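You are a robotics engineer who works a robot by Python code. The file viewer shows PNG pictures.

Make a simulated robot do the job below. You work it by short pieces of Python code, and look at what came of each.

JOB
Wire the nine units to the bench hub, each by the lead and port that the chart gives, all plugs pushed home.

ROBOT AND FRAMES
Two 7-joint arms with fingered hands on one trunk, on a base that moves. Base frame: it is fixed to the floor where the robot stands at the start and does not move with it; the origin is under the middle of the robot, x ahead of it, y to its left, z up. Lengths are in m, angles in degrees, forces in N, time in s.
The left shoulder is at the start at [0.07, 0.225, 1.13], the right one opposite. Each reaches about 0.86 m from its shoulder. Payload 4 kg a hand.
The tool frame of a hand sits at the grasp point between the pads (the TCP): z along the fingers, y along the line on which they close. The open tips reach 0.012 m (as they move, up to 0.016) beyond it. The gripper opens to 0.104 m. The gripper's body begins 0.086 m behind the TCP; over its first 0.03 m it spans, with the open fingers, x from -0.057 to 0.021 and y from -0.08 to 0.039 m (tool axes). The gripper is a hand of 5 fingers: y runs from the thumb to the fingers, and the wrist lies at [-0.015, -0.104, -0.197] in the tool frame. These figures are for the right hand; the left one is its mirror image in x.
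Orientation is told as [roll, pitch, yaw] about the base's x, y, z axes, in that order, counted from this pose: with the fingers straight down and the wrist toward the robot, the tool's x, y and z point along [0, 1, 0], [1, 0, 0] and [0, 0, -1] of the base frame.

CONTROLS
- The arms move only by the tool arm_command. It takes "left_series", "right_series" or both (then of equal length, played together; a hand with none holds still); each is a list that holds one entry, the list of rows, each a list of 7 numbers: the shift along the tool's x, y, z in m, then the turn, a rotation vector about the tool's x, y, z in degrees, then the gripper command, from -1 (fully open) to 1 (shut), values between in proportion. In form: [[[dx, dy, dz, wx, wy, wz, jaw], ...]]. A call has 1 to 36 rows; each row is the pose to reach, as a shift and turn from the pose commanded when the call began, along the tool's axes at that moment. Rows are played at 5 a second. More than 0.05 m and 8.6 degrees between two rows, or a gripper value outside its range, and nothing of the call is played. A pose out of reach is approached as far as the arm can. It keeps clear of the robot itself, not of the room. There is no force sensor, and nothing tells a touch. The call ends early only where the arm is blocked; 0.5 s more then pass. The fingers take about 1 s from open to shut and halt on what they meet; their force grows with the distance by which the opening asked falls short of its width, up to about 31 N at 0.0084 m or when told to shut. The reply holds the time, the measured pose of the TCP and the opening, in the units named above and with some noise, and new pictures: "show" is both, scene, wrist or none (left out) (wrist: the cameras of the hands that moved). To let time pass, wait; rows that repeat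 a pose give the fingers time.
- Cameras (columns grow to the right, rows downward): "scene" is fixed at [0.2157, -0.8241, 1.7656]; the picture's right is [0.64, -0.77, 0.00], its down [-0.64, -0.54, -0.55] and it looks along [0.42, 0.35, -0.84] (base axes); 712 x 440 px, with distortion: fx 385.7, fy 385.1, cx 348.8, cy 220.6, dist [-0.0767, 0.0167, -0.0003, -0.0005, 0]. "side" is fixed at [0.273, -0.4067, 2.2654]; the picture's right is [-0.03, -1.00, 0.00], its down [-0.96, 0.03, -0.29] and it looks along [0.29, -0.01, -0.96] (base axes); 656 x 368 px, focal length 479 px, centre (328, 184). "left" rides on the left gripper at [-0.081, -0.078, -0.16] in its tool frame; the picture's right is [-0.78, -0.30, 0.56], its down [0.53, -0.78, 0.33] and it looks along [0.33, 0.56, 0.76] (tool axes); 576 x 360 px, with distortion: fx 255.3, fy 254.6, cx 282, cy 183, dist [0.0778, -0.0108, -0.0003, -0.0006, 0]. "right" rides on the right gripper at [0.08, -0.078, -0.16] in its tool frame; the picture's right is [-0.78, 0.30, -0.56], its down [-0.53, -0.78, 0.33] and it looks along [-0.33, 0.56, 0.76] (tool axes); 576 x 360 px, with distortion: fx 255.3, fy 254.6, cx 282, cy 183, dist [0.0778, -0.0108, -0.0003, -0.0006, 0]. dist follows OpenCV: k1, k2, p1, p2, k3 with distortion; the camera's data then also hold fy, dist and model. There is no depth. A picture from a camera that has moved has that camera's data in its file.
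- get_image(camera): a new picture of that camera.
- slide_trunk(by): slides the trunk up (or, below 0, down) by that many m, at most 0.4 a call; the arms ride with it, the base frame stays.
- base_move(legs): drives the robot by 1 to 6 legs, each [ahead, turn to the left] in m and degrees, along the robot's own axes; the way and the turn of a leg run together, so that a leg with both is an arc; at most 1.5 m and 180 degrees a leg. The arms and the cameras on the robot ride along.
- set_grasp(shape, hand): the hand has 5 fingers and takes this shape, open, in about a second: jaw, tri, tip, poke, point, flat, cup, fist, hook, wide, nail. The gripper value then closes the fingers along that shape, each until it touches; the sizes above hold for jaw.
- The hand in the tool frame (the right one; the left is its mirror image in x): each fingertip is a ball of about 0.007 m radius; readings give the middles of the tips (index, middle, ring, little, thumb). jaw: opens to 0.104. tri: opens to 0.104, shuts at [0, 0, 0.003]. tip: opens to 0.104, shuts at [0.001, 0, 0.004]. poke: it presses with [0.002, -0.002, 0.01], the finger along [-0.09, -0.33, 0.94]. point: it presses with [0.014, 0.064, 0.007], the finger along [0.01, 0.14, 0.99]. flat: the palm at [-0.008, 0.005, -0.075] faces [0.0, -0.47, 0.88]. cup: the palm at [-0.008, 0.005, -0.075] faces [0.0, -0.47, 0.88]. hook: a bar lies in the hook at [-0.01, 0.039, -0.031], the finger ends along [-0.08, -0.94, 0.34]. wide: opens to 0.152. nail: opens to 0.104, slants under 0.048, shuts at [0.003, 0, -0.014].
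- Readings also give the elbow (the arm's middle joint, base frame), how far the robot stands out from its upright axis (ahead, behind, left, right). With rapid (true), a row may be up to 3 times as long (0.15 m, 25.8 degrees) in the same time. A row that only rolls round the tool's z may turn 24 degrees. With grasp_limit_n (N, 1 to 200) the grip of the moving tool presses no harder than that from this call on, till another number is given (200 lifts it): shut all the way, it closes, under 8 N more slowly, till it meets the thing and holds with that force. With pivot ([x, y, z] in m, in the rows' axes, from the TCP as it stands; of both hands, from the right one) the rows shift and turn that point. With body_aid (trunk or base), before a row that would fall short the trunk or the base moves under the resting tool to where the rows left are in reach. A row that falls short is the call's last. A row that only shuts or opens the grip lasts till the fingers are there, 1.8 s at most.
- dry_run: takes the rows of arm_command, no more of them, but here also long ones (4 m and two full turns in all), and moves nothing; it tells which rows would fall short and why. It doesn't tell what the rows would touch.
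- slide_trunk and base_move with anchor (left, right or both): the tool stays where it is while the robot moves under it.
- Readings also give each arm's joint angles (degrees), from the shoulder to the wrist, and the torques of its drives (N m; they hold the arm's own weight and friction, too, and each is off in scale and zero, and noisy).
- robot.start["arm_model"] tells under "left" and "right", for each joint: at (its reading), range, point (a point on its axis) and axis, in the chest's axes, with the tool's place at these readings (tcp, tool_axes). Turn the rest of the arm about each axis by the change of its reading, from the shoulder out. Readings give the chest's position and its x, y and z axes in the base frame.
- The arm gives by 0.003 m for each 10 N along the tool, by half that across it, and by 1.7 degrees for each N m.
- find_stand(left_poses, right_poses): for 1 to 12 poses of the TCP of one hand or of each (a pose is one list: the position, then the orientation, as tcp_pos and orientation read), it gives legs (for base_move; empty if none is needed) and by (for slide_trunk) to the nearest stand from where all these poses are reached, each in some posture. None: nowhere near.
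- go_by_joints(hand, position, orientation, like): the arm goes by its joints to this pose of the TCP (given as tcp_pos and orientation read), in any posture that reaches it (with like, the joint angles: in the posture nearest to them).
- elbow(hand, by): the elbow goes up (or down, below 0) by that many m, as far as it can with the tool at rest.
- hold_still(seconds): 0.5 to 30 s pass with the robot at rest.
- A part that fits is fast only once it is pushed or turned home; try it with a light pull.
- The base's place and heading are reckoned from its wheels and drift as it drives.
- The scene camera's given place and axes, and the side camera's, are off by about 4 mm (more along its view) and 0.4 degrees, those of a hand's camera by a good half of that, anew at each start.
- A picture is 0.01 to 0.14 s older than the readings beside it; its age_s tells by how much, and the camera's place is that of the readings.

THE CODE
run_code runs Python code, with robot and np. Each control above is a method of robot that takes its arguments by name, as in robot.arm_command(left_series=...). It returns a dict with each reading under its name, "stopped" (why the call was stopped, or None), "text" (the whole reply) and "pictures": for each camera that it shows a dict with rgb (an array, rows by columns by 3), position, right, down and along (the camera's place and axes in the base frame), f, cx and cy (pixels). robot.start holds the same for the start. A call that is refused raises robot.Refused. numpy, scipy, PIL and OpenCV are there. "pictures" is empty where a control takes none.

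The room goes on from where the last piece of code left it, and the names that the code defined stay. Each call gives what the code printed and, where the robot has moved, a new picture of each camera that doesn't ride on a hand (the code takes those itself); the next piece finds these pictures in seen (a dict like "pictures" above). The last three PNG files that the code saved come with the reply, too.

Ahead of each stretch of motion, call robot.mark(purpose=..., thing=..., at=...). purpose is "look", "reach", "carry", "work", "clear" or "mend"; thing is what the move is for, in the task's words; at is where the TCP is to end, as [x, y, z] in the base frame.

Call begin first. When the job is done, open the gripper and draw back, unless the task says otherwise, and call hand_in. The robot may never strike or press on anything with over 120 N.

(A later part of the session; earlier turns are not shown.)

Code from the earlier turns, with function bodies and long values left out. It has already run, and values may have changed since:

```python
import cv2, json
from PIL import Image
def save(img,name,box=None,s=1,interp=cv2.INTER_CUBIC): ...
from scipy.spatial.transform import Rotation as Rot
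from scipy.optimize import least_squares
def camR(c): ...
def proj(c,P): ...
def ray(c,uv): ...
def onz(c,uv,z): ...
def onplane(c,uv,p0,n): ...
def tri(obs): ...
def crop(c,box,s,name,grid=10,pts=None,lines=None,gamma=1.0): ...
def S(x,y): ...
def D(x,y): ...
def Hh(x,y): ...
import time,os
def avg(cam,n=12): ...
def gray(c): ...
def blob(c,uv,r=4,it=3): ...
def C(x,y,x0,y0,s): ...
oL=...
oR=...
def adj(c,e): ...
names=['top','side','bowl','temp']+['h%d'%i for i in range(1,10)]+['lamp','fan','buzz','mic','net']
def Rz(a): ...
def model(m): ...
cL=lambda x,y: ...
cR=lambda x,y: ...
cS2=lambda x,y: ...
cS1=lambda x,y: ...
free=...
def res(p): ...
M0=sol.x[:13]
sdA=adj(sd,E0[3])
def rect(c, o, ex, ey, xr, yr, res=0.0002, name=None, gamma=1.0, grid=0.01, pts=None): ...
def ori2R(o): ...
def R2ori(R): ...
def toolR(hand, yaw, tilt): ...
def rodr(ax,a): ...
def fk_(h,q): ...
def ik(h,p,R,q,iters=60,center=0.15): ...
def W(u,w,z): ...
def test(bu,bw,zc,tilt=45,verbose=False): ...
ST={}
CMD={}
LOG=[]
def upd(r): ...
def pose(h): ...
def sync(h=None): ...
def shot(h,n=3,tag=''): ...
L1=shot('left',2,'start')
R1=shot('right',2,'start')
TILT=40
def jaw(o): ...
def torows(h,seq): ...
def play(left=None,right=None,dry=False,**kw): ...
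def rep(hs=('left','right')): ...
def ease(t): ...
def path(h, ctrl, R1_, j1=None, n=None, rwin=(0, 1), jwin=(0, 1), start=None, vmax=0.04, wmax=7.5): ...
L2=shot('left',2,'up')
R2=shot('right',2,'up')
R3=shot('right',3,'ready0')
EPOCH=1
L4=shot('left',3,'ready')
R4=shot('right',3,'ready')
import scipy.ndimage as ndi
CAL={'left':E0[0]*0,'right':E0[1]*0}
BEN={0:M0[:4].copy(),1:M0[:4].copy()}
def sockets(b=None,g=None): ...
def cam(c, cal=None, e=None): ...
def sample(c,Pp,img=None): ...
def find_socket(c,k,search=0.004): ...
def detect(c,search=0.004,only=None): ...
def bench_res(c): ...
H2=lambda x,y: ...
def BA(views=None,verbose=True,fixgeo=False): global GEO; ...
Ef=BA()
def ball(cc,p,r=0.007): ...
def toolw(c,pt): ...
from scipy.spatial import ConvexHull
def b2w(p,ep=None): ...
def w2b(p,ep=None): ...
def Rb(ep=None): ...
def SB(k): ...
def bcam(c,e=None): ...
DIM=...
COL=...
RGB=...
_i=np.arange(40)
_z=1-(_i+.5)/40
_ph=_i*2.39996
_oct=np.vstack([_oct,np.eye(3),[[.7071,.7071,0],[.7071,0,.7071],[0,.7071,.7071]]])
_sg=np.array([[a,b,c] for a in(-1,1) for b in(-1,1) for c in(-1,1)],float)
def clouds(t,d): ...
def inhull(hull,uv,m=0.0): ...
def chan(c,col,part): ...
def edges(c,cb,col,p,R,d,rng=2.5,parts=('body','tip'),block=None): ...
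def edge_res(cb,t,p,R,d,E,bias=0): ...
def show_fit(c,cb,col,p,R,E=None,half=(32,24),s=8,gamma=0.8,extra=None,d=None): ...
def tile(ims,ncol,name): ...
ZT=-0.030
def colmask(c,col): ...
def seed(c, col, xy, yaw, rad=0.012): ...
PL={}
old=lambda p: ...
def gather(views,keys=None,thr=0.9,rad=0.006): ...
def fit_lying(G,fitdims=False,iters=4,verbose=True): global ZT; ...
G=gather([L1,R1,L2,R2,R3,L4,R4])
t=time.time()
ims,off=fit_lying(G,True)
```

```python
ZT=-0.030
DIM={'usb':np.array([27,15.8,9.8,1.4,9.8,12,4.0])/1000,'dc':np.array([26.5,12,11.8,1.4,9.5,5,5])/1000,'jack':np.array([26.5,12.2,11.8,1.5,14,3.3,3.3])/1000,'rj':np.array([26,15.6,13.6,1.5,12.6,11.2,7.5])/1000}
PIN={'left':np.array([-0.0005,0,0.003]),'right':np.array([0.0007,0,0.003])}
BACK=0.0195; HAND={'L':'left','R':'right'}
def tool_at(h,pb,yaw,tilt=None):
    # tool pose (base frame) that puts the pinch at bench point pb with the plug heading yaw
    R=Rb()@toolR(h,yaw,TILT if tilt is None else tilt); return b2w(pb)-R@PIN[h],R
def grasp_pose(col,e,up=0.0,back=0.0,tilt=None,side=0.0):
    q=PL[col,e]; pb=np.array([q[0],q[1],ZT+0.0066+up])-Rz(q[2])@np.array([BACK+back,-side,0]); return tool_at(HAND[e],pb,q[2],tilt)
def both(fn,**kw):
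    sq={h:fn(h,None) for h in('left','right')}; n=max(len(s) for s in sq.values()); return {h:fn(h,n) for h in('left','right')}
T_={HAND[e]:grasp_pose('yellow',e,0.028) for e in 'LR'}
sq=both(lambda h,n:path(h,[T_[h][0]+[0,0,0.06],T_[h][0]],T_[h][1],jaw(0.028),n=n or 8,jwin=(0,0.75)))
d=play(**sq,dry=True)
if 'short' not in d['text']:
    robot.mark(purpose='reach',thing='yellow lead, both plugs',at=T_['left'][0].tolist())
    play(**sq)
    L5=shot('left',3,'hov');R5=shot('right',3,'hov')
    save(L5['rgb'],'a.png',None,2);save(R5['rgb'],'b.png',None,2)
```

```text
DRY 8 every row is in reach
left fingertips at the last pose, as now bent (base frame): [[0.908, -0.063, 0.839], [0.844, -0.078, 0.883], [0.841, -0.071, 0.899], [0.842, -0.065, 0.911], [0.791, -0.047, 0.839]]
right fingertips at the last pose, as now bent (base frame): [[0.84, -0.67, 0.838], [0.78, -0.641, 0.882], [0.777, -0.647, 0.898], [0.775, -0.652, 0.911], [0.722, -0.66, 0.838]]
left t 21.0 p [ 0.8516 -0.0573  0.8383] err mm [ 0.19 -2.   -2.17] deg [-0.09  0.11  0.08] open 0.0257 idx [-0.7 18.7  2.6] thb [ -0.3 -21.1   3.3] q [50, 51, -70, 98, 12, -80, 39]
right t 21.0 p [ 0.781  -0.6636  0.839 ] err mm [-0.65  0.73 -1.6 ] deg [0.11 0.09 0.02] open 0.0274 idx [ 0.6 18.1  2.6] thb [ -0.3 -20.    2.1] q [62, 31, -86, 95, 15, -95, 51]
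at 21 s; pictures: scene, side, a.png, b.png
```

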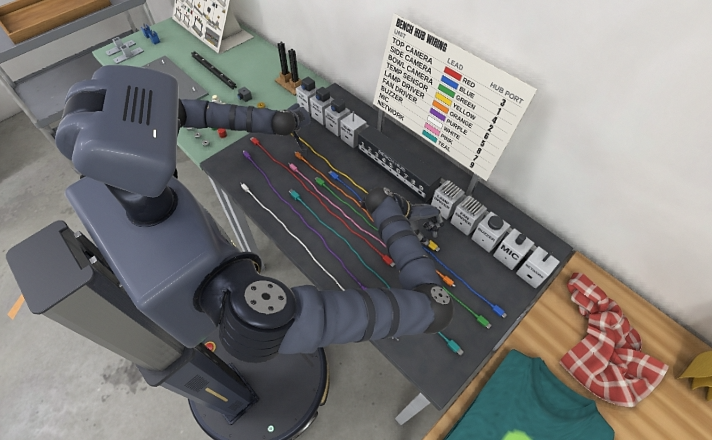

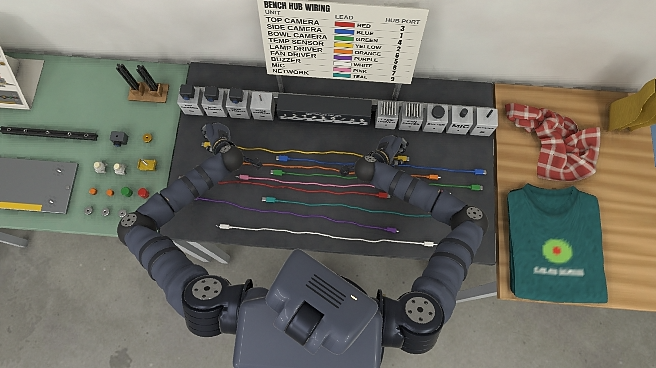

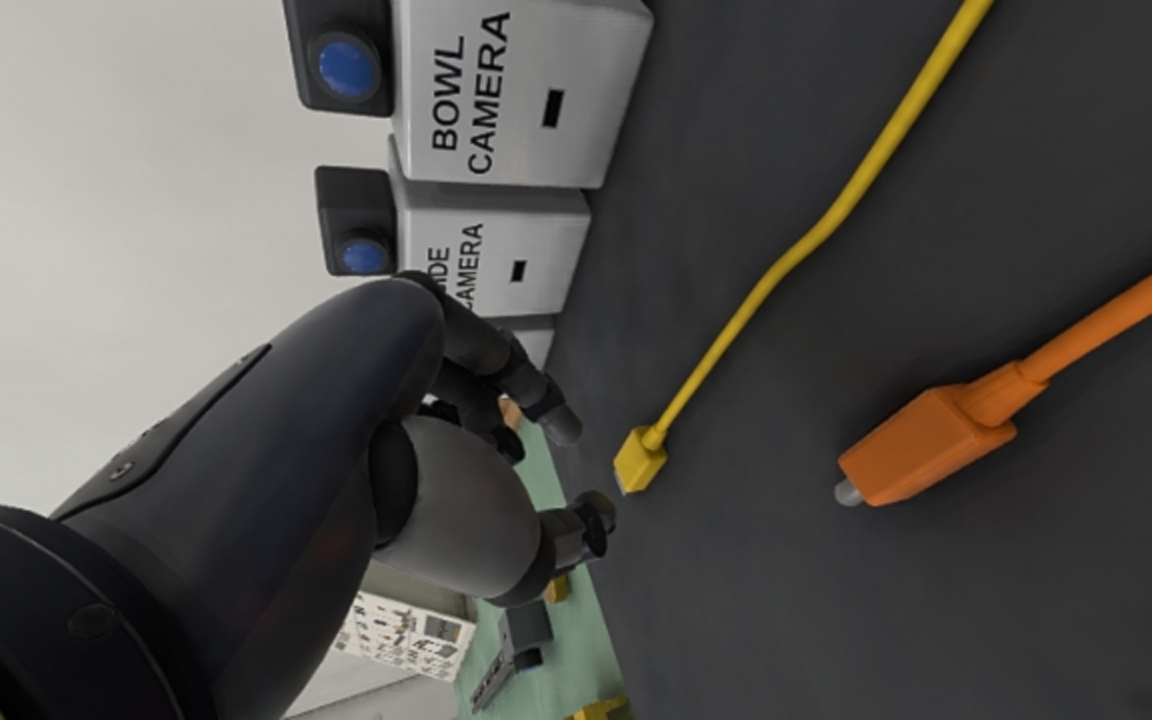

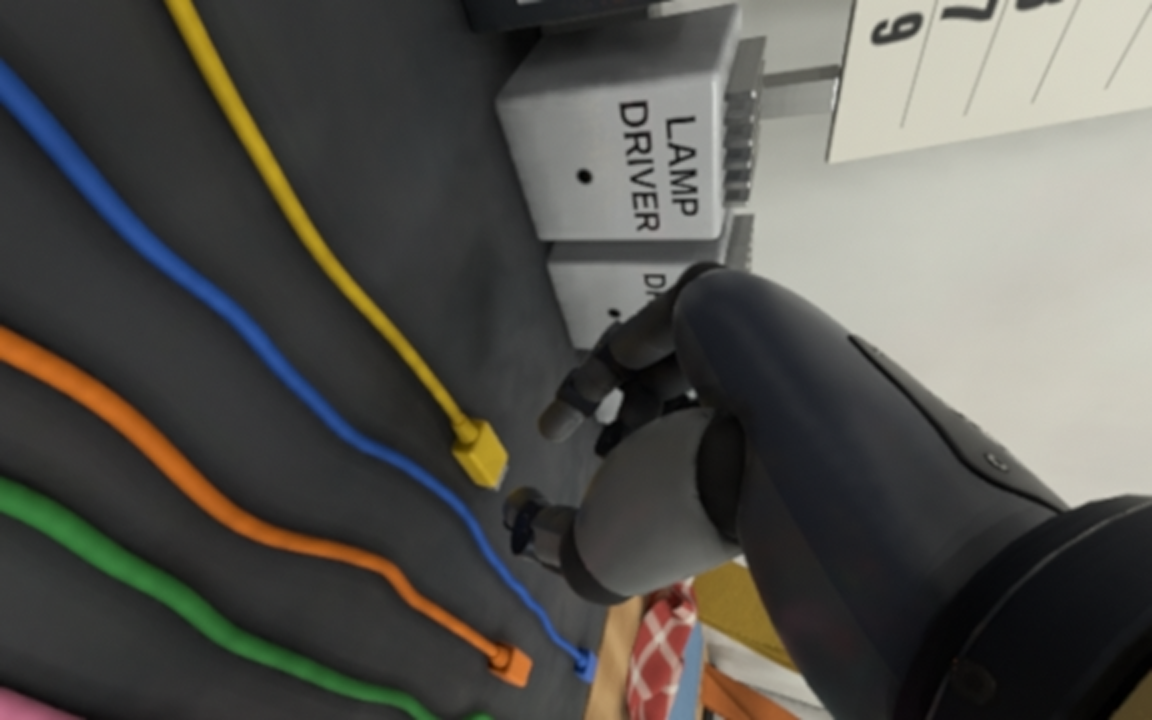

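```python
for c in (L5,R5): print(detect(c))
Ef=BA()
for c in (L5,R5): print(c['hand'],c['tag'],np.round(c['e']*1000,1),bench_res(c))
def tipsb(c): return [w2b(toolw(c,c['tips'][i]),c['epoch']) for i in(0,4)]
for V in ([L4,R4],[L5,R5],[L4,R4,L5,R5]):
    G=gather(V,[('yellow','L'),('yellow','R'),('orange','L')],rad=0.004); ims,off=fit_lying(G); print(np.round(off,2).tolist())
for c in (L5,R5): print(np.round(np.array(tipsb(c))*1000,1))
ims=[]
for c in (L5,R5):
    ims.append(crop(c,(240,190,340,280),7,None,lines=[ball(cam(c),toolw(c,c['tips'][i])) for i in(0,4)],gamma=0.6))
tile(ims,2,'a.png')
tile([show_fit(g[0],bcam(g[0]),g[1],np.array([*PL[g[1:3]][:2],ZT+DIM[COL[g[1]]][2]/2]),Rz(PL[g[1:3]][2]),half=(55,40),s=4) for g in G],3,'b.png')
```

```text
{'side': array([258.7285, 135.2142]), 'bowl': array([275.9555,  54.0609])}
{'lamp': array([291.7097,  87.8417])}
views 9 rms 0.66
left [ 0.92 -0.56  2.44  1.8   1.95 -1.54] +- [1.53 1.9  1.39 2.52 1.72 2.56]
right [-4.12  1.15  2.91  1.88 -3.53  0.02] +- [1.54 1.87 1.36 2.33 1.74 2.4 ]
geo [ 30.94  77.95 200.45 202.3   -0.01  -0.04]
bench 0 [ 0.9154 -0.4057  0.8323 -6.141 ] +- [0.0025 0.0014 0.0014 0.1538]
bench 1 [ 0.9135 -0.424   0.8323 -6.7676] +- [0.002  0.0014 0.0013 0.1081]
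left hov [-0.2 -0.1  0.5 -0.5 -1.   0.7] {'side': [-0.08, 0.0], 'bowl': [0.03, -0.01]}
right hov [ 0.   0.1 -0.1 -0.1  0.3  0.3] {'lamp': [-0.0, 0.0]}
('yellow', 'L') [-104.3  380.9   89.8] +- [0.3 0.3 0.3] 1
('yellow', 'R') [-101.4 -275.   -88.6] +- [0.3 0.3 0.2] 1
[[0.31, -0.02], [-0.18, -0.06]]
('orange', 'L') [-157.6  278.3   90.1] +- [0.1 0.1 0.1] 1
('yellow', 'L') [-104.4  379.7   90.5] +- [0.2 0.4 0.3] 1
('yellow', 'R') [-102.  -273.9  -89.5] +- [0.2 0.4 0.3] 1
[[0.93, -0.06], [1.35, 0.13], [-0.69, -0.06]]
('orange', 'L') [-157.6  278.3   90.1] +- [0.1 0.1 0.1] 1
('yellow', 'L') [-104.2  380.5   90.1] +- [0.2 0.2 0.2] 2
('yellow', 'R') [-101.7 -274.6  -89. ] +- [0.2 0.2 0.2] 2
[[0.12, 0.37], [0.14, 0.06], [1.23, -0.37], [1.35, 0.13], [-1.05, -0.17]]
[[ -86.1  357.8    4. ]
 [-125.9  358.8    3.7]]
[[ -85.2 -254.1    4.1]
 [-123.2 -255.5    5.2]]
at 21 s; pictures: a.png, b.png
```

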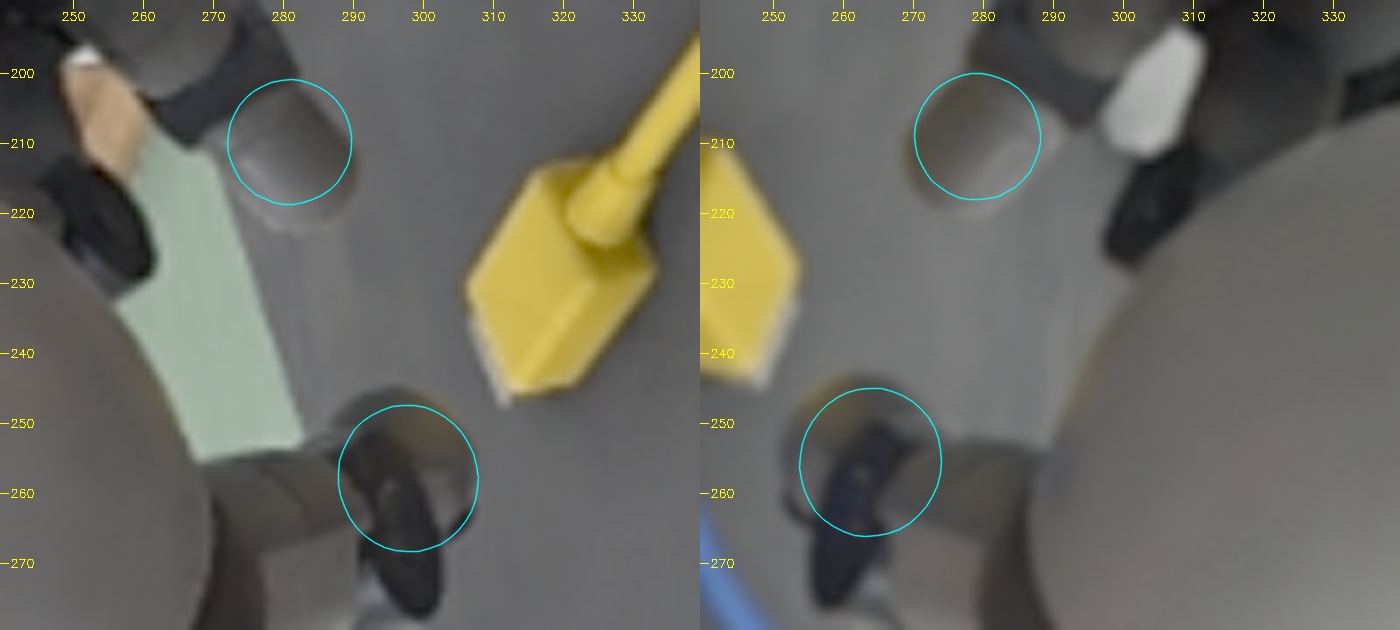

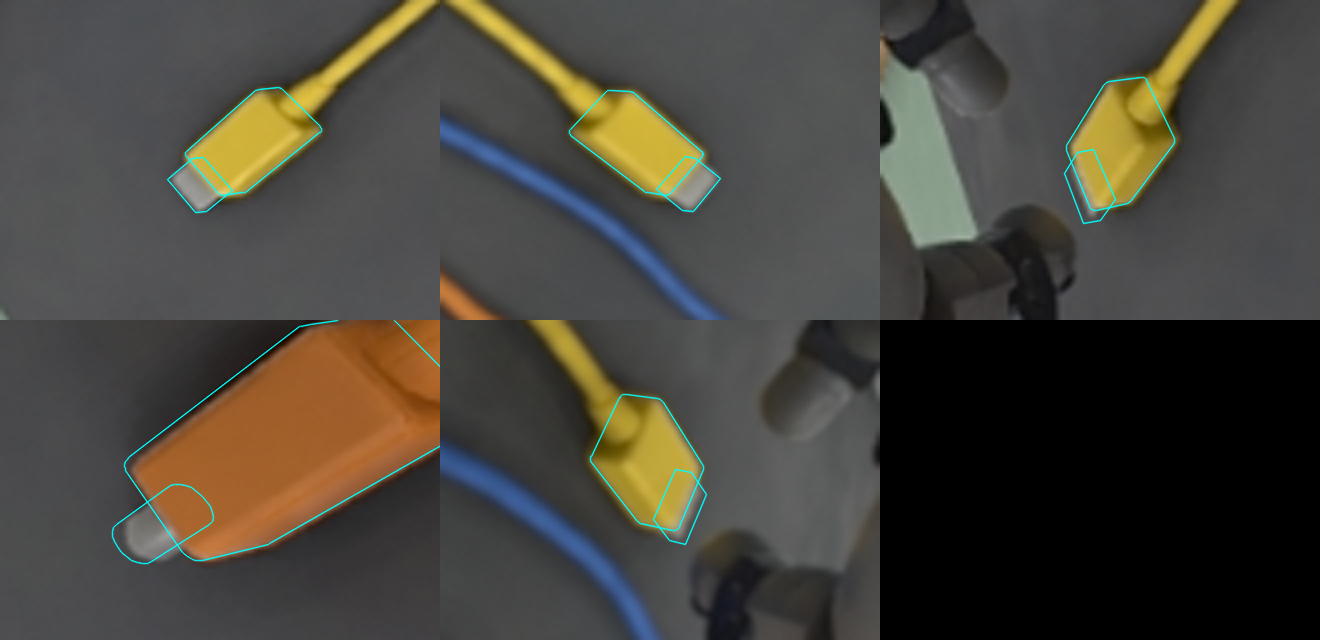

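```python
def truth(c):
    e=c.get('e',np.zeros(6)); return c['tp']+e[:3],Rot.from_rotvec(e[3:]).as_matrix()@c['tR']
def rebase(*cs):
    for c in cs: p,R=truth(c); CMD[c['hand']]=[p,R,CMD[c['hand']][2]]
ZT=-0.0306
G=gather([L4,R4,L5,R5],[('yellow','L'),('yellow','R')],rad=0.004); ims,off=fit_lying(G); print(np.round(off,2).tolist())
rebase(L5,R5)
PIN={'left':np.array([-0.0005,-0.0008,0.003]),'right':np.array([0.0005,-0.0008,0.003])}
T_={HAND[e]:grasp_pose('yellow',e) for e in 'LR'}
def down(h,T,n=4):
    s=path(h,[T[0]+[0,0,0.012],T[0]],T[1],n=n,rwin=(0,0.6)); return s+[(T[0],T[1],1.0)]
sq={h:down(h,T_[h]) for h in T_}
robot.mark(purpose='reach',thing='yellow lead, both plugs',at=T_['left'][0].tolist())
tq={h:np.array(ST[h+'_joint torques']) for h in T_}
play(**sq)
for h in T_: print(h,np.array(ST[h+'_joint torques'])-tq[h])
L6=shot('left',3,'grip');R6=shot('right',3,'grip')
tile([crop(c,(230,180,330,280),7,None,gamma=0.6) for c in (L6,R6)],2,'a.png')
```

```text
('yellow', 'L') [-104.   380.9   90.1] +- [0.2 0.2 0.2] 2
('yellow', 'R') [-101.4 -275.1  -89. ] +- [0.2 0.2 0.2] 2
[[0.2, 0.31], [0.07, 0.0], [0.9, -0.31], [-0.73, -0.12]]
left t 23.6 p [ 0.8525 -0.0535  0.811 ] err mm [-0.98  0.98  0.04] deg [-0.06  0.31  0.03] open 0.0081 idx [-1.8 13.6  4.2] thb [ -0.7 -11.    2.8] q [48, 50, -71, 94, 10, -77, 41]
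right t 23.6 p [ 0.7845 -0.6645  0.8128] err mm [ 1.24 -0.09  1.84] deg [-0.12 -0.19 -0.03] open 0.005 idx [ 1.7 10.8  4.5] thb [ -5.7 -11.5   2.1] q [60, 30, -87, 91, 12, -93, 52]
left [ 0.01  0.07 -0.17 -0.07  0.   -0.1  -0.04]
right [-2.45  1.   -0.55  0.25  0.22  0.07  0.07]
at 25 s; pictures: scene, side, a.png
```

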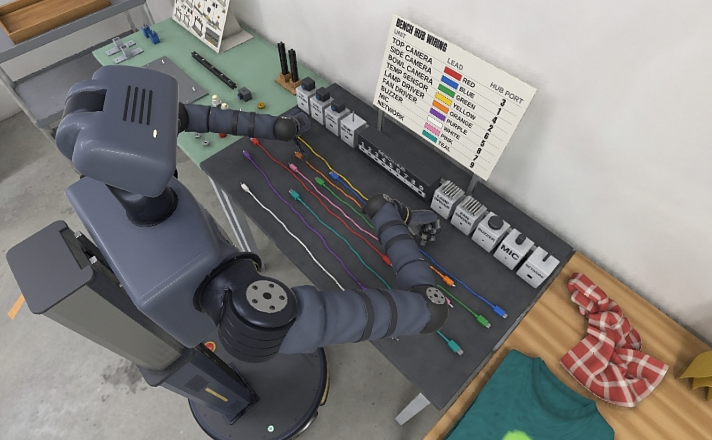

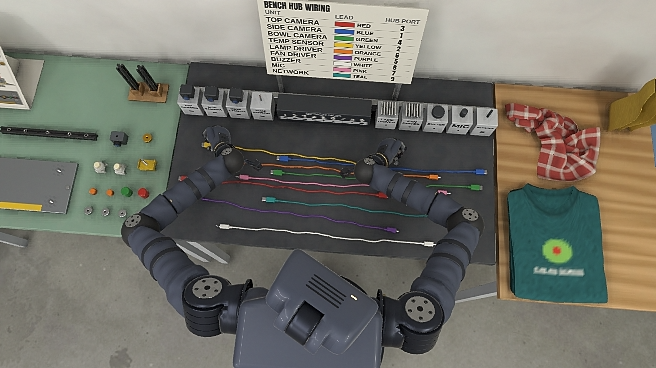

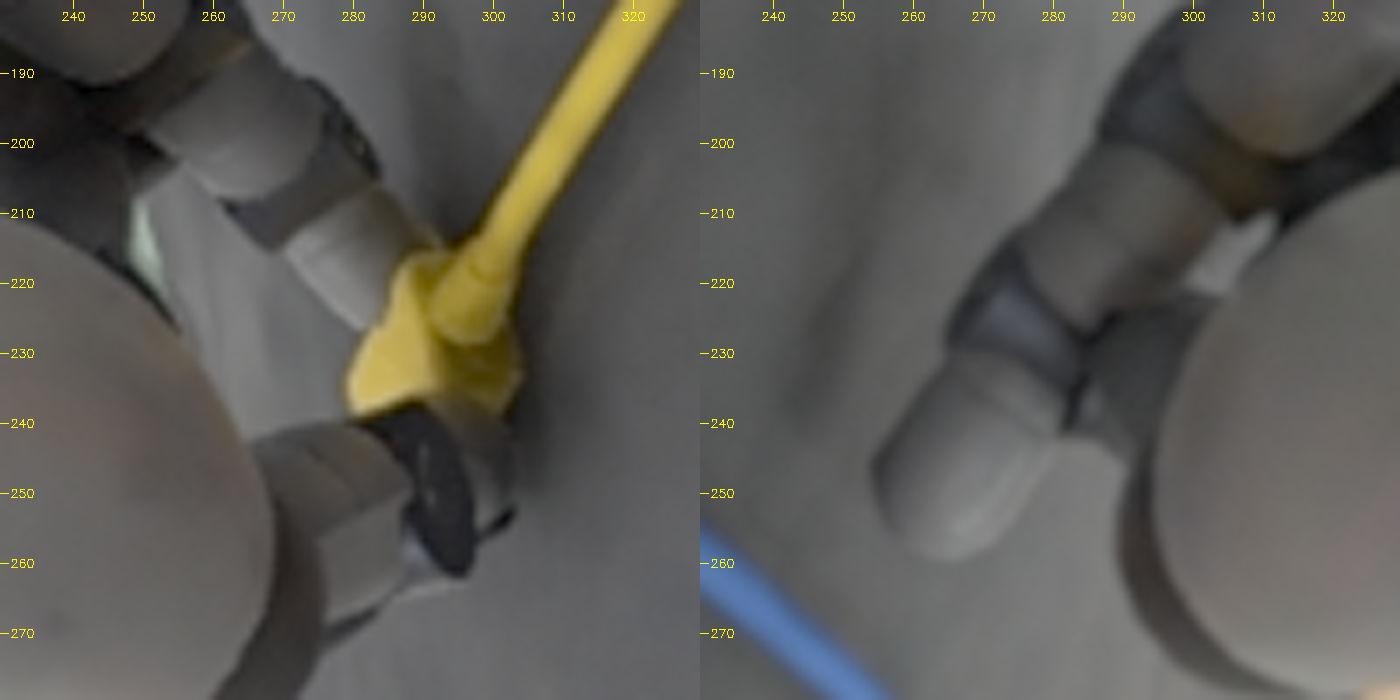

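```python
sd2=avg('side',3); sc2=avg('scene',3)
a=crop(sd2,(180,105,500,260),4.5,None); Image.fromarray(a).save('a.png')
L6=shot('left',3,'grip');R6=shot('right',3,'grip')
tile([crop(c,(0,0,576,360),1.6,None,grid=0,gamma=0.7) for c in (L6,R6)],1,'b.png')
crop(sc2,(260,100,520,330),4,'c.png')
print(LOG[-1])
```

```text
{'stopped': None, 'clock': 23.6, 'left_tcp_pos': [0.8525, -0.0535, 0.811], 'left_orientation': [39.9, 0.3, -6.6], 'left_opening': 0.0081, 'left_shape': 'tip', 'left_fingertips': [[-0.0018, 0.0136, 0.0042], [0.0083, -0.0022, -0.0538], [0.0251, -0.0067, -0.0607], [0.0362, -0.0077, -0.0671], [-0.0007, -0.011, 0.0028]], 'left_joint angles': [48.4, 49.9, -70.9, 94.0, 9.7, -77.3, 40.7], 'left_joint torques': [12.41, 4.57, 2.94, 2.97, -0.77, 0.19, -0.14], 'left_elbow': [0.5253, 0.0571, 1.0449], 'right_tcp_pos': [0.7845, -0.6645, 0.8128], 'right_orientation': [-40.1, -0.2, -5.8], 'right_opening': 0.005, 'right_shape': 'tip', 'right_fingertips': [[0.0017, 0.0108, 0.0045], [-0.0091, -0.0022, -0.0519], [-0.0246, -0.0072, -0.0605], [-0.0362, -0.0078, -0.0668], [-0.0057, -0.0115, 0.0021]], 'right_joint angles': [59.6, 29.9, -86.9, 90.9, 12.4, -92.7, 52.3], 'right_joint torques': [17.86, 2.16, 3.58, 1.61, -0.54, 0.0, 0.13], 'right_elbow': [0.5091, -0.7817, 1.042], "left joints allow a turn about the tool's z of": [140.0, -130.0], "right joints allow a turn about the tool's z of": [50.0, -140.0], 'trunk travel left (down, up)': [-0.686, 0.254], 'robot x, y, heading': [0.2257, -0.3717, -6.6], 'stands out': [0.627, 0.27, 0.541, 0.439], 'chest position': [0.2282, -0.373, 1.1922], 'chest axes': [[0.9931, -0.1169, 0.0002], [0.1169, 0.9931, -0.0002], [-0.0002, 0.0002, 1.0]], 'cmd': {'left': [array([ 0.8535, -0.0545,  0.811 ]), array([[ 0.0885,  0.9933,  0.0743],
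       [ 0.7609, -0.1155,  0.6385],
       [ 0.6428,  0.    , -0.766 ]]), array(1.)], 'right': [array([ 0.7833, -0.6644,  0.811 ]), array([[ 0.077 ,  0.9949, -0.0646],
       [ 0.7622, -0.1006, -0.6395],
       [-0.6428,  0.    , -0.766 ]]), array(1.)]}}
at 25 s; pictures: a.png, b.png, c.png
```

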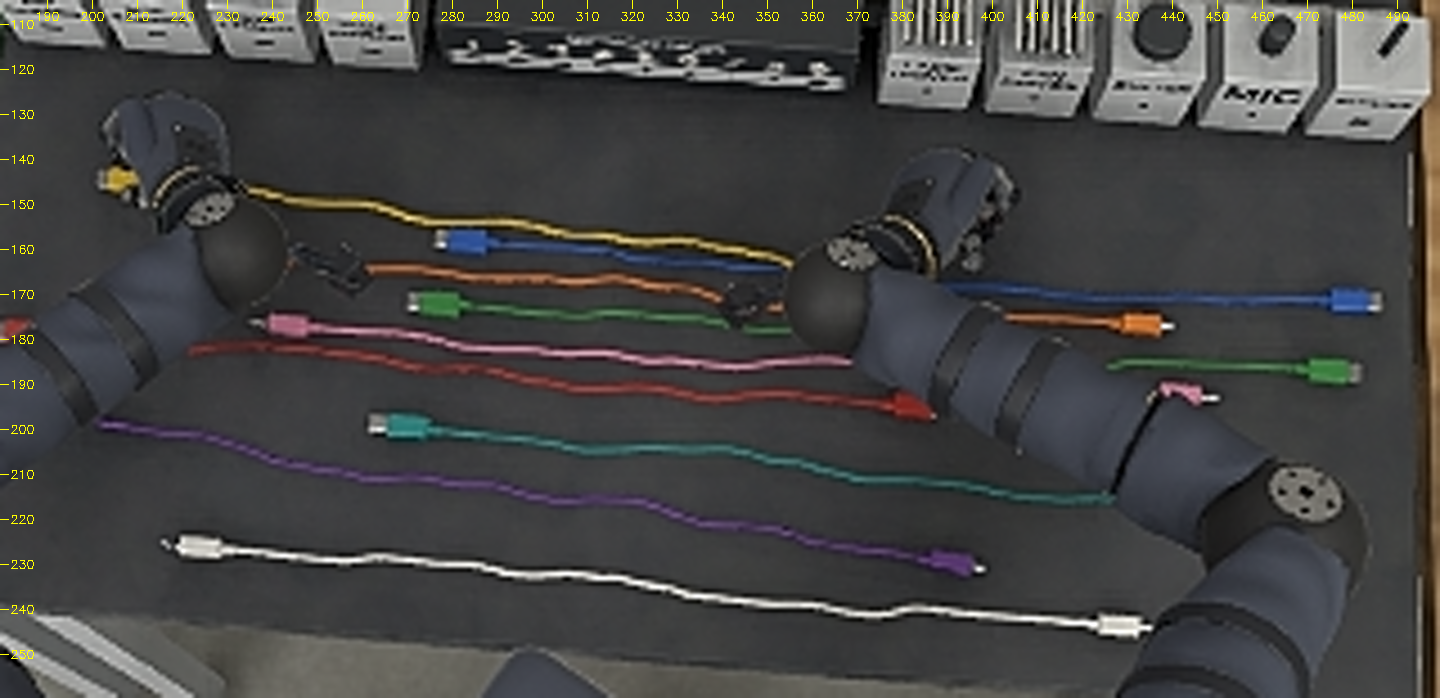

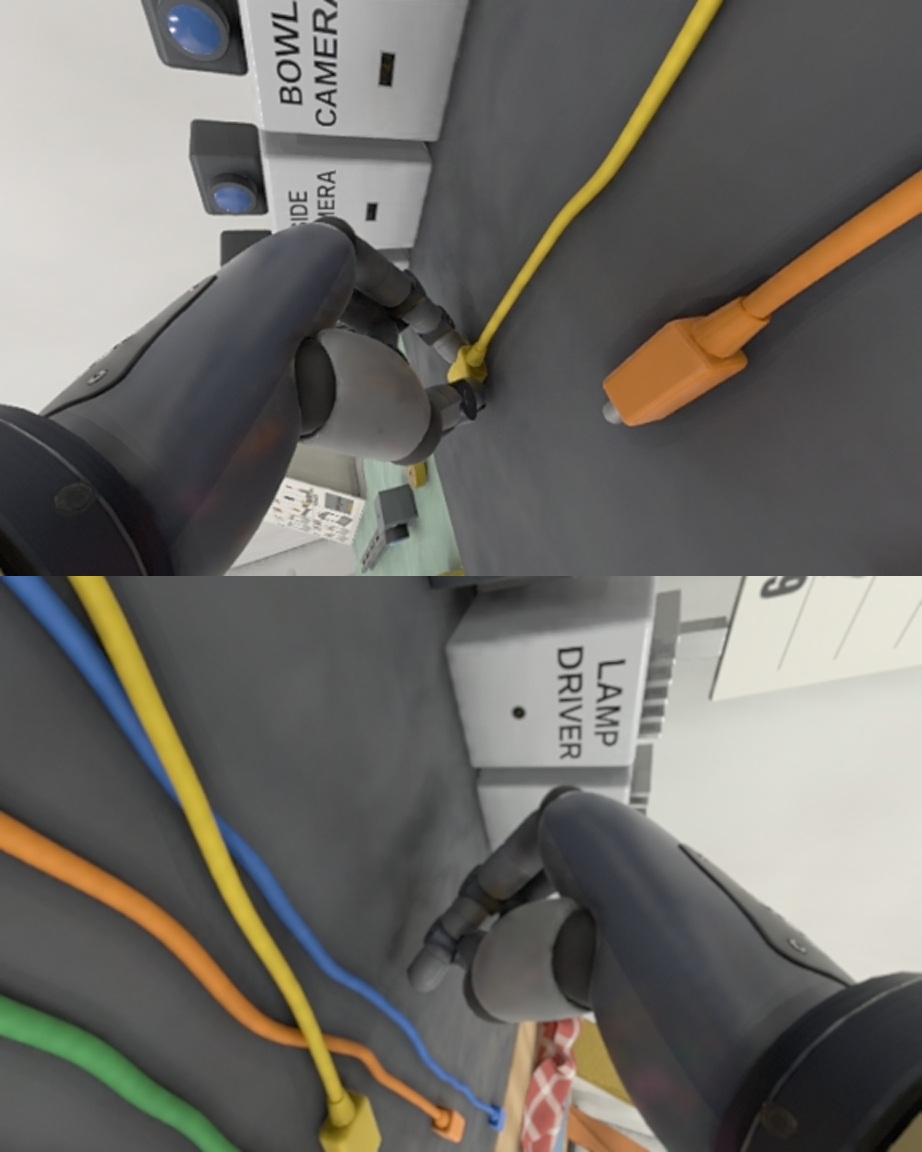

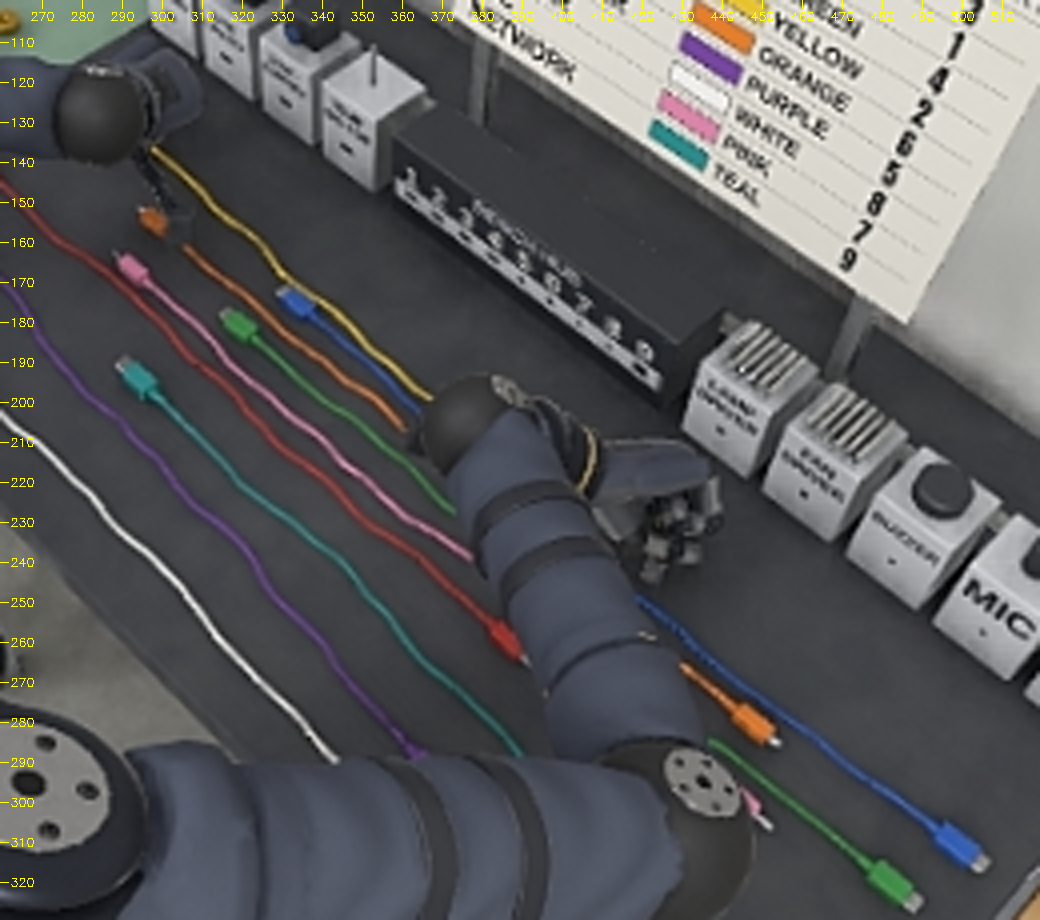

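```python
for c in (L6,R6): print(detect(c))
Ef=BA(verbose=False)
q=PL['yellow','L']; p=np.array([q[0],q[1],ZT+0.005])
a=show_fit(L6,bcam(L6),'yellow',p,Rz(q[2]),half=(24,24),s=14,gamma=0.6)
uv=proj(bcam(L6),p-0.005*Rz(q[2])[:,0])[0]; print(uv)
b=crop(L6,(265,205,313,253),14,None,gamma=0.6)
c=crop(R6,(180,300,250,360),10,None,gamma=0.7)
d=crop(L6,(220,20,265,65),14,None,gamma=0.5)
tile([a,b,c,d],2,'a.png')
print(onz(bcam(R6),[[215,335],[225,350]],ZT+0.005))
```

```text
{'side': array([231.853, 131.986]), 'bowl': array([241.3135,  43.301 ])}
{'lamp': array([323.6968,  85.0415])}
[287.1986 237.8313]
[[-0.1741 -0.2409 -0.0256]
 [-0.1781 -0.2591 -0.0256]]
at 25 s; pictures: a.png
```

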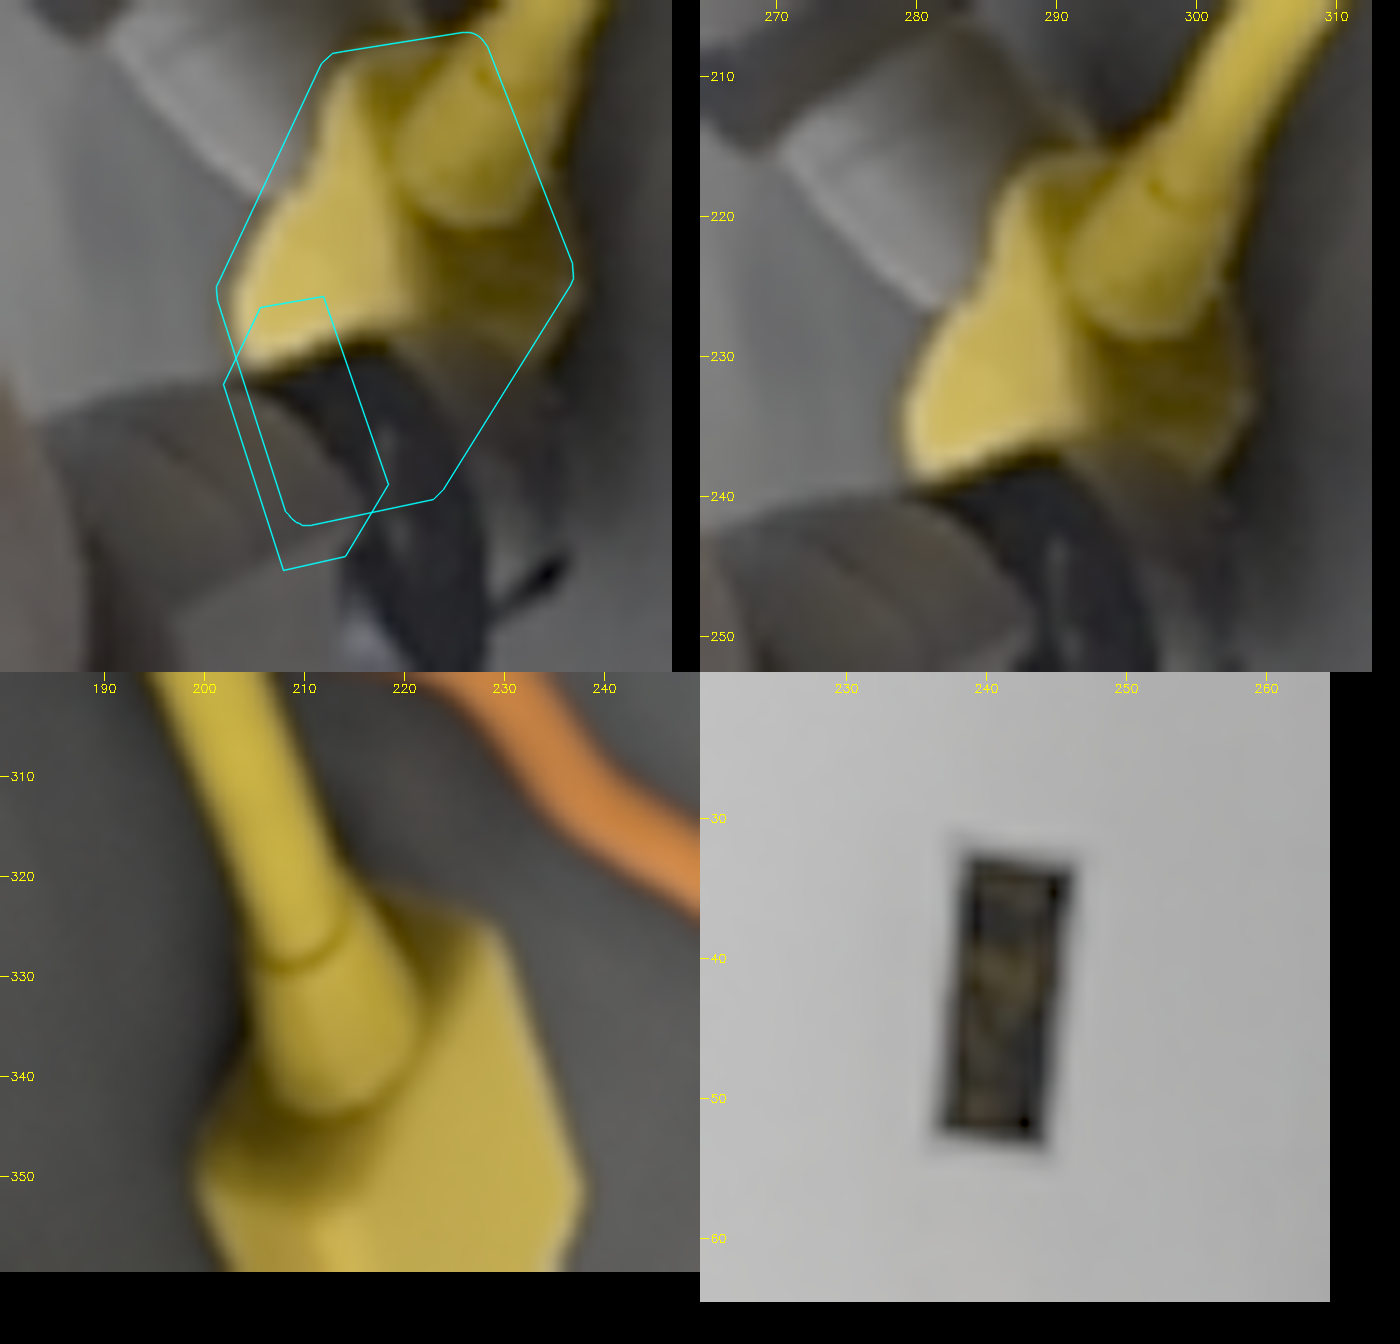

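```python
for c in (L6,R6): print(np.round(np.array(tipsb(c))*1000,1), np.round(c['e']*1000,2))
def polyblock(polys):
    def f(q):
        m=np.zeros(len(q),bool)
        for P_ in polys:
            P_=np.array(P_,np.float32); m|=np.array([cv2.pointPolygonTest(P_,(float(a),float(b)),False)>=0 for a,b in q])
        return m
    return f
def fit6(views,col,p,R,sp=0.003,sr=8,iters=5,blocks=None,parts=('body','tip'),soff=0.15,rng0=2.5):
    d=DIM[COL[col]]; p0,R0_=np.array(p),np.array(R); n=len(views); x=np.zeros(6+2*n); cbs=[bcam(c) for c in views]; piv=np.array([-BACK,0,0])
    sp=np.ones(3)*sp; sr=np.radians(np.ones(3)*sr)
    def un(x):
        R=R0_@Rot.from_rotvec(x[3:6]).as_matrix(); return p0+R0_@(piv+x[:3])-R@piv,R
    def cbx(x,i):
        cb=dict(cbs[i]); cb['cx']=cb['cx']+x[6+2*i]; cb['cy']=cb['cy']+x[7+2*i]; return cb
    for it in range(iters):
        p,R=un(x); EE=[edges(c,cbx(x,i),col,p,R,d,rng0 if it<2 else 1.3,parts=parts,block=blocks[i] if blocks else None) for i,c in enumerate(views)]
        def res(x):
            p,R=un(x); r=np.concatenate([edge_res(cbx(x,i),COL[col],p,R,d,EE[i])/0.35 for i in range(n)])
            k=3 if it<1 else 1.2
            return np.concatenate([np.sign(r)*k*np.sqrt(np.log1p((r/k)**2)),x[:3]/sp,x[3:6]/sr,x[6:]/soff])
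        s=least_squares(res,x,x_scale=[1e-3]*3+[0.02]*3+[0.3]*2*n,method='lm',max_nfev=200); x=s.x
    p,R=un(x); C_=np.linalg.inv(s.jac.T@s.jac)
    tipf=lambda x:(lambda p,R:p+R[:,0]*d[4])(*un(x)); J=np.array([(tipf(x+np.eye(len(x))[i]*1e-6)-tipf(x))/1e-6 for i in range(len(x))]).T
    info=dict(tip=tipf(x),stip=np.sqrt(np.diag(J@C_@J.T)),srot=np.degrees(np.sqrt(np.diag(C_))[3:6]),n=[len(e) for e in EE],rms=float(np.sqrt(np.mean(s.fun**2))),E=EE,cbs=[cbx(x,i) for i in range(n)],x=x)
    return p,R,info
def rpy(R): return np.round(Rot.from_matrix(R).as_euler('xyz',degrees=True),1)
blk=polyblock([[(275,238.5),(290,235),(301,237),(306,240),(306,260),(275,260)],[(280,221),(288,221),(288,229),(280,229)]])
p,R,I=fit6([L6],'yellow',[q[0]-0.001,q[1],ZT+0.005],Rz(q[2]),blocks=[blk],parts=('body',),sp=[0.001,0.002,0.002])
print(p*1000,rpy(R),I['stip']*1000,I['srot'],I['n'],I['rms'])
for t in tipsb(L6): print('tip in plug frame',np.round(R.T@(t-p)*1000,1))
cb=bcam(L6)
a=show_fit(L6,I['cbs'][0],'yellow',p,R,I['E'][0],half=(30,30),s=12,gamma=0.6,extra=[ball(cb,t) for t in tipsb(L6)])
b=rect(cb,SB('bowl'),[0,-1,0],[0,0,1],(-0.012,0.012),(-0.012,0.012),0.00004,gamma=0.6,grid=0.002)
c=rect(bcam(R6),SB('lamp'),[0,-1,0],[0,0,1],(-0.012,0.012),(-0.006,0.006),0.00004,gamma=0.6,grid=0.002)
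tile([a,b,c],2,'a.png')
```

```text
[[ -90.1  361.7  -26.1]
 [-114.7  361.5  -24.1]] [ 0.12 -0.76 -0.21 -0.24  0.66 -0.79]
[[ -87.9 -254.5  -23.4]
 [-110.2 -259.   -16.9]] [ 0.61  0.51  0.73  0.36 -1.34  0.69]
[-105.1453  380.8077  -25.8386] [ 4.2 -1.5 92.3] [0.653  0.9264 0.6439] [3.8889 0.9556 1.188 ] [24] 0.24550335124961095
tip in plug frame [-19.7 -14.2   1.3]
tip in plug frame [-18.8  10.5   1.4]
at 25 s; pictures: a.png
```

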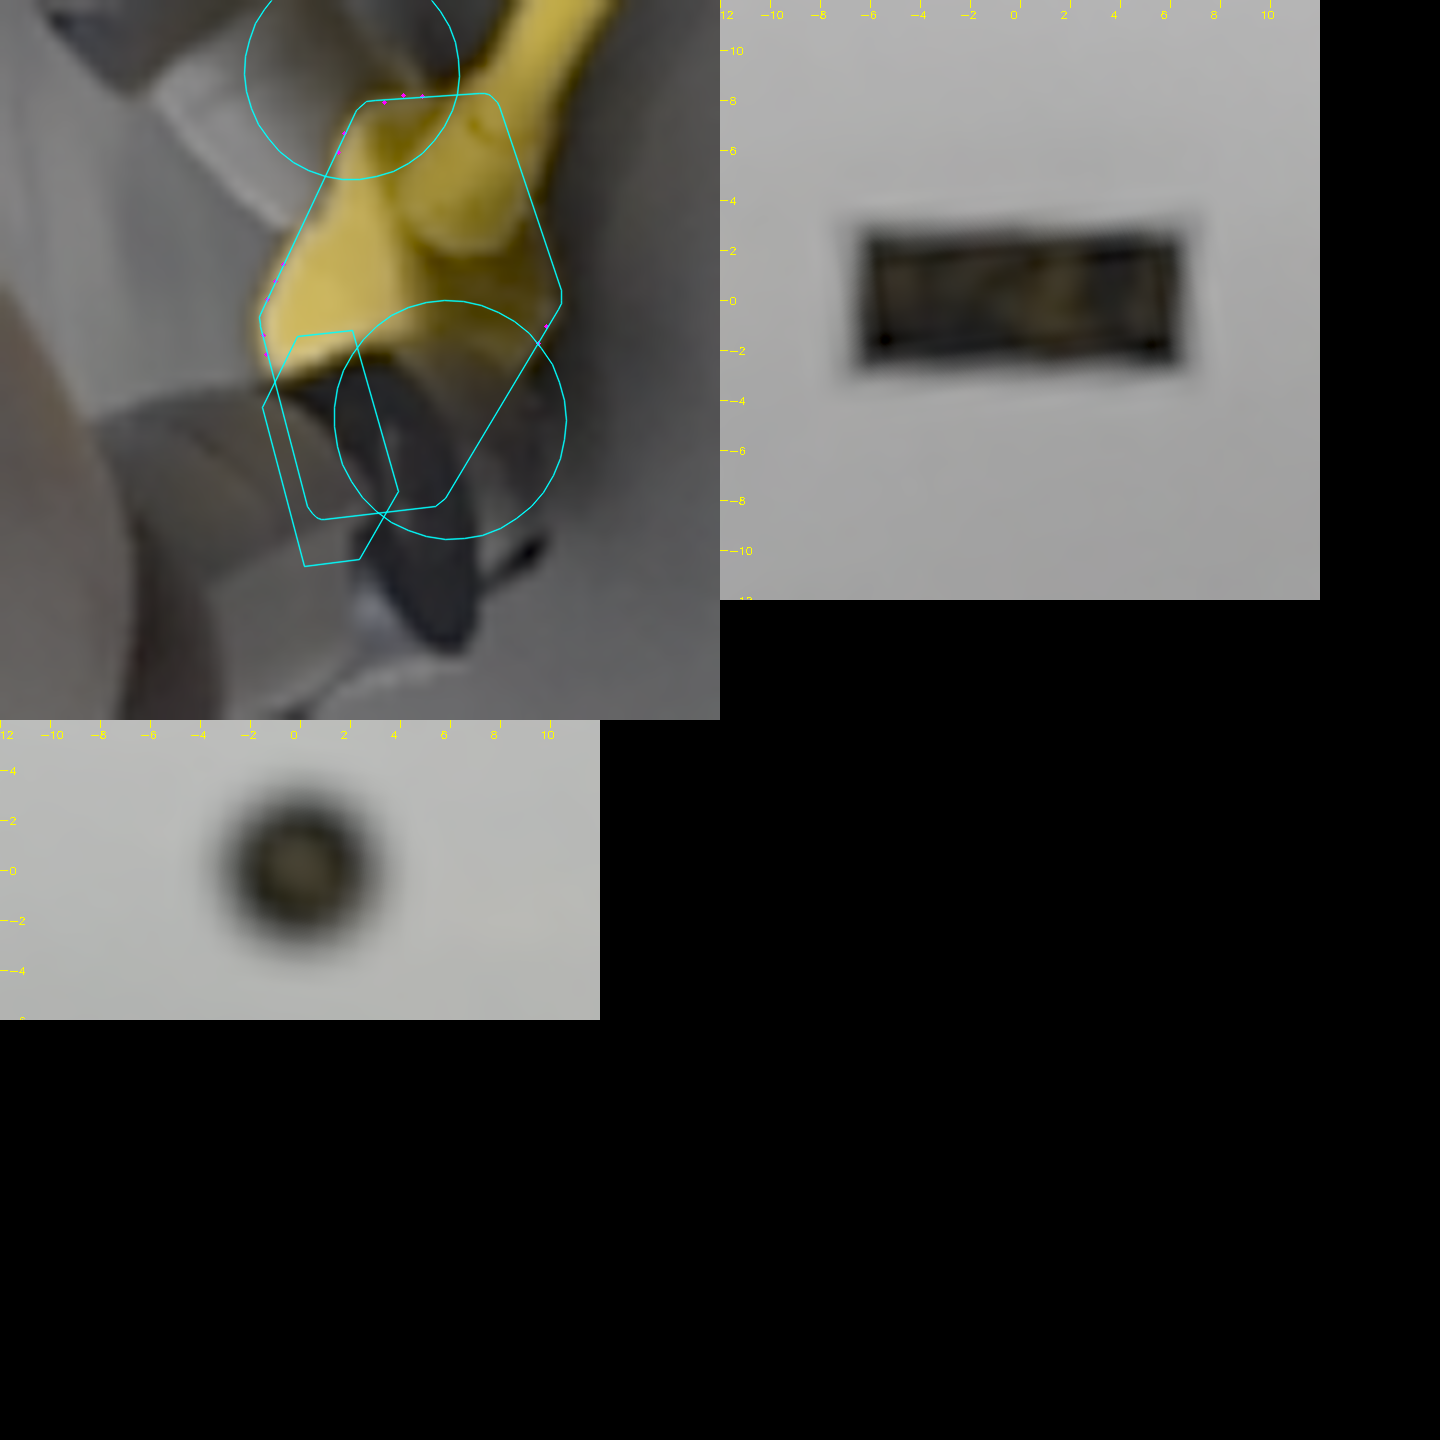

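```python
PL['yellow','R']=np.array([-0.181,-0.273,-103.])
s_,pp,yw=seed(R6,'yellow',PL['yellow','R'],-103,0.01); print(s_,pp,yw)
p,R,I=fit6([R6],'yellow',pp+[0,0,0.002],Rz(yw),parts=('body',),sp=[0.005,0.005,0.003],sr=12,rng0=5,iters=7)
print(p*1000,rpy(R),I['stip']*1000,I['srot'],I['n'],I['rms'])
a=show_fit(R6,I['cbs'][0],'yellow',p,R,I['E'][0],half=(40,30),s=7,gamma=0.6)
tile([a],1,'a.png')
```

```text
0.7769217 [-0.1778 -0.2644 -0.0257] -95
[-184.0826 -266.9715  -26.1837] [  -3.1   -0.6 -110.9] [0.251  1.0468 0.6342] [1.8576 0.5016 0.5136] [68] 0.28801052602426214
at 25 s; pictures: a.png
```

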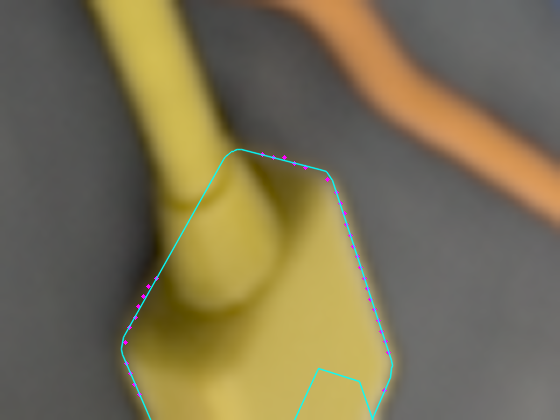

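```python
PL['yellow','R']=np.array([p[0],p[1],rpy(R)[2]])
T=grasp_pose('yellow','R',0.025)
sq=path('right',[CMD['right'][0]+[0,0,0.04],T[0]+[0,0,0.015],T[0]],T[1],jaw(0.027),n=7,jwin=(0,0.15))
d=play(right=sq,dry=True)
if 'short' not in d['text']:
    robot.mark(purpose='mend',thing='yellow lead, right plug that slipped out',at=T[0].tolist())
    play(right=sq,left=[tuple(CMD['left'])],grasp_limit_n=14)
    L7=shot('left',3,'grip14');R7=shot('right',3,'hov')
    tile([crop(L7,(250,190,330,270),8,None,gamma=0.6),crop(R7,(150,130,350,330),4,None,gamma=0.7)],2,'a.png')
```

```text
DRY 7 every row is in reach
right fingertips at the last pose, as now bent (base frame): [[0.699, -0.632, 0.84], [0.724, -0.622, 0.888], [0.716, -0.628, 0.903], [0.713, -0.632, 0.914], [0.72, -0.655, 0.845]]
left t 26.4 p [ 0.8527 -0.0535  0.8114] err mm [-0.78  0.98  0.44] deg [0.02 0.2  0.13] open 0.0092 idx [-0.4 12.7  3.7] thb [ -0.9 -12.2   3. ] q [50, 50, -72, 94, 10, -77, 41]
right t 26.4 p [ 0.709  -0.6506  0.8374] err mm [-0.23 -1.2   1.37] deg [-0.09  0.05  0.08] open 0.026 idx [ 0.6 19.7  3.1] thb [  0.3 -21.2   3. ] q [65, 27, -92, 97, 26, -115, 74]
at 26 s; pictures: scene, side, a.png
```

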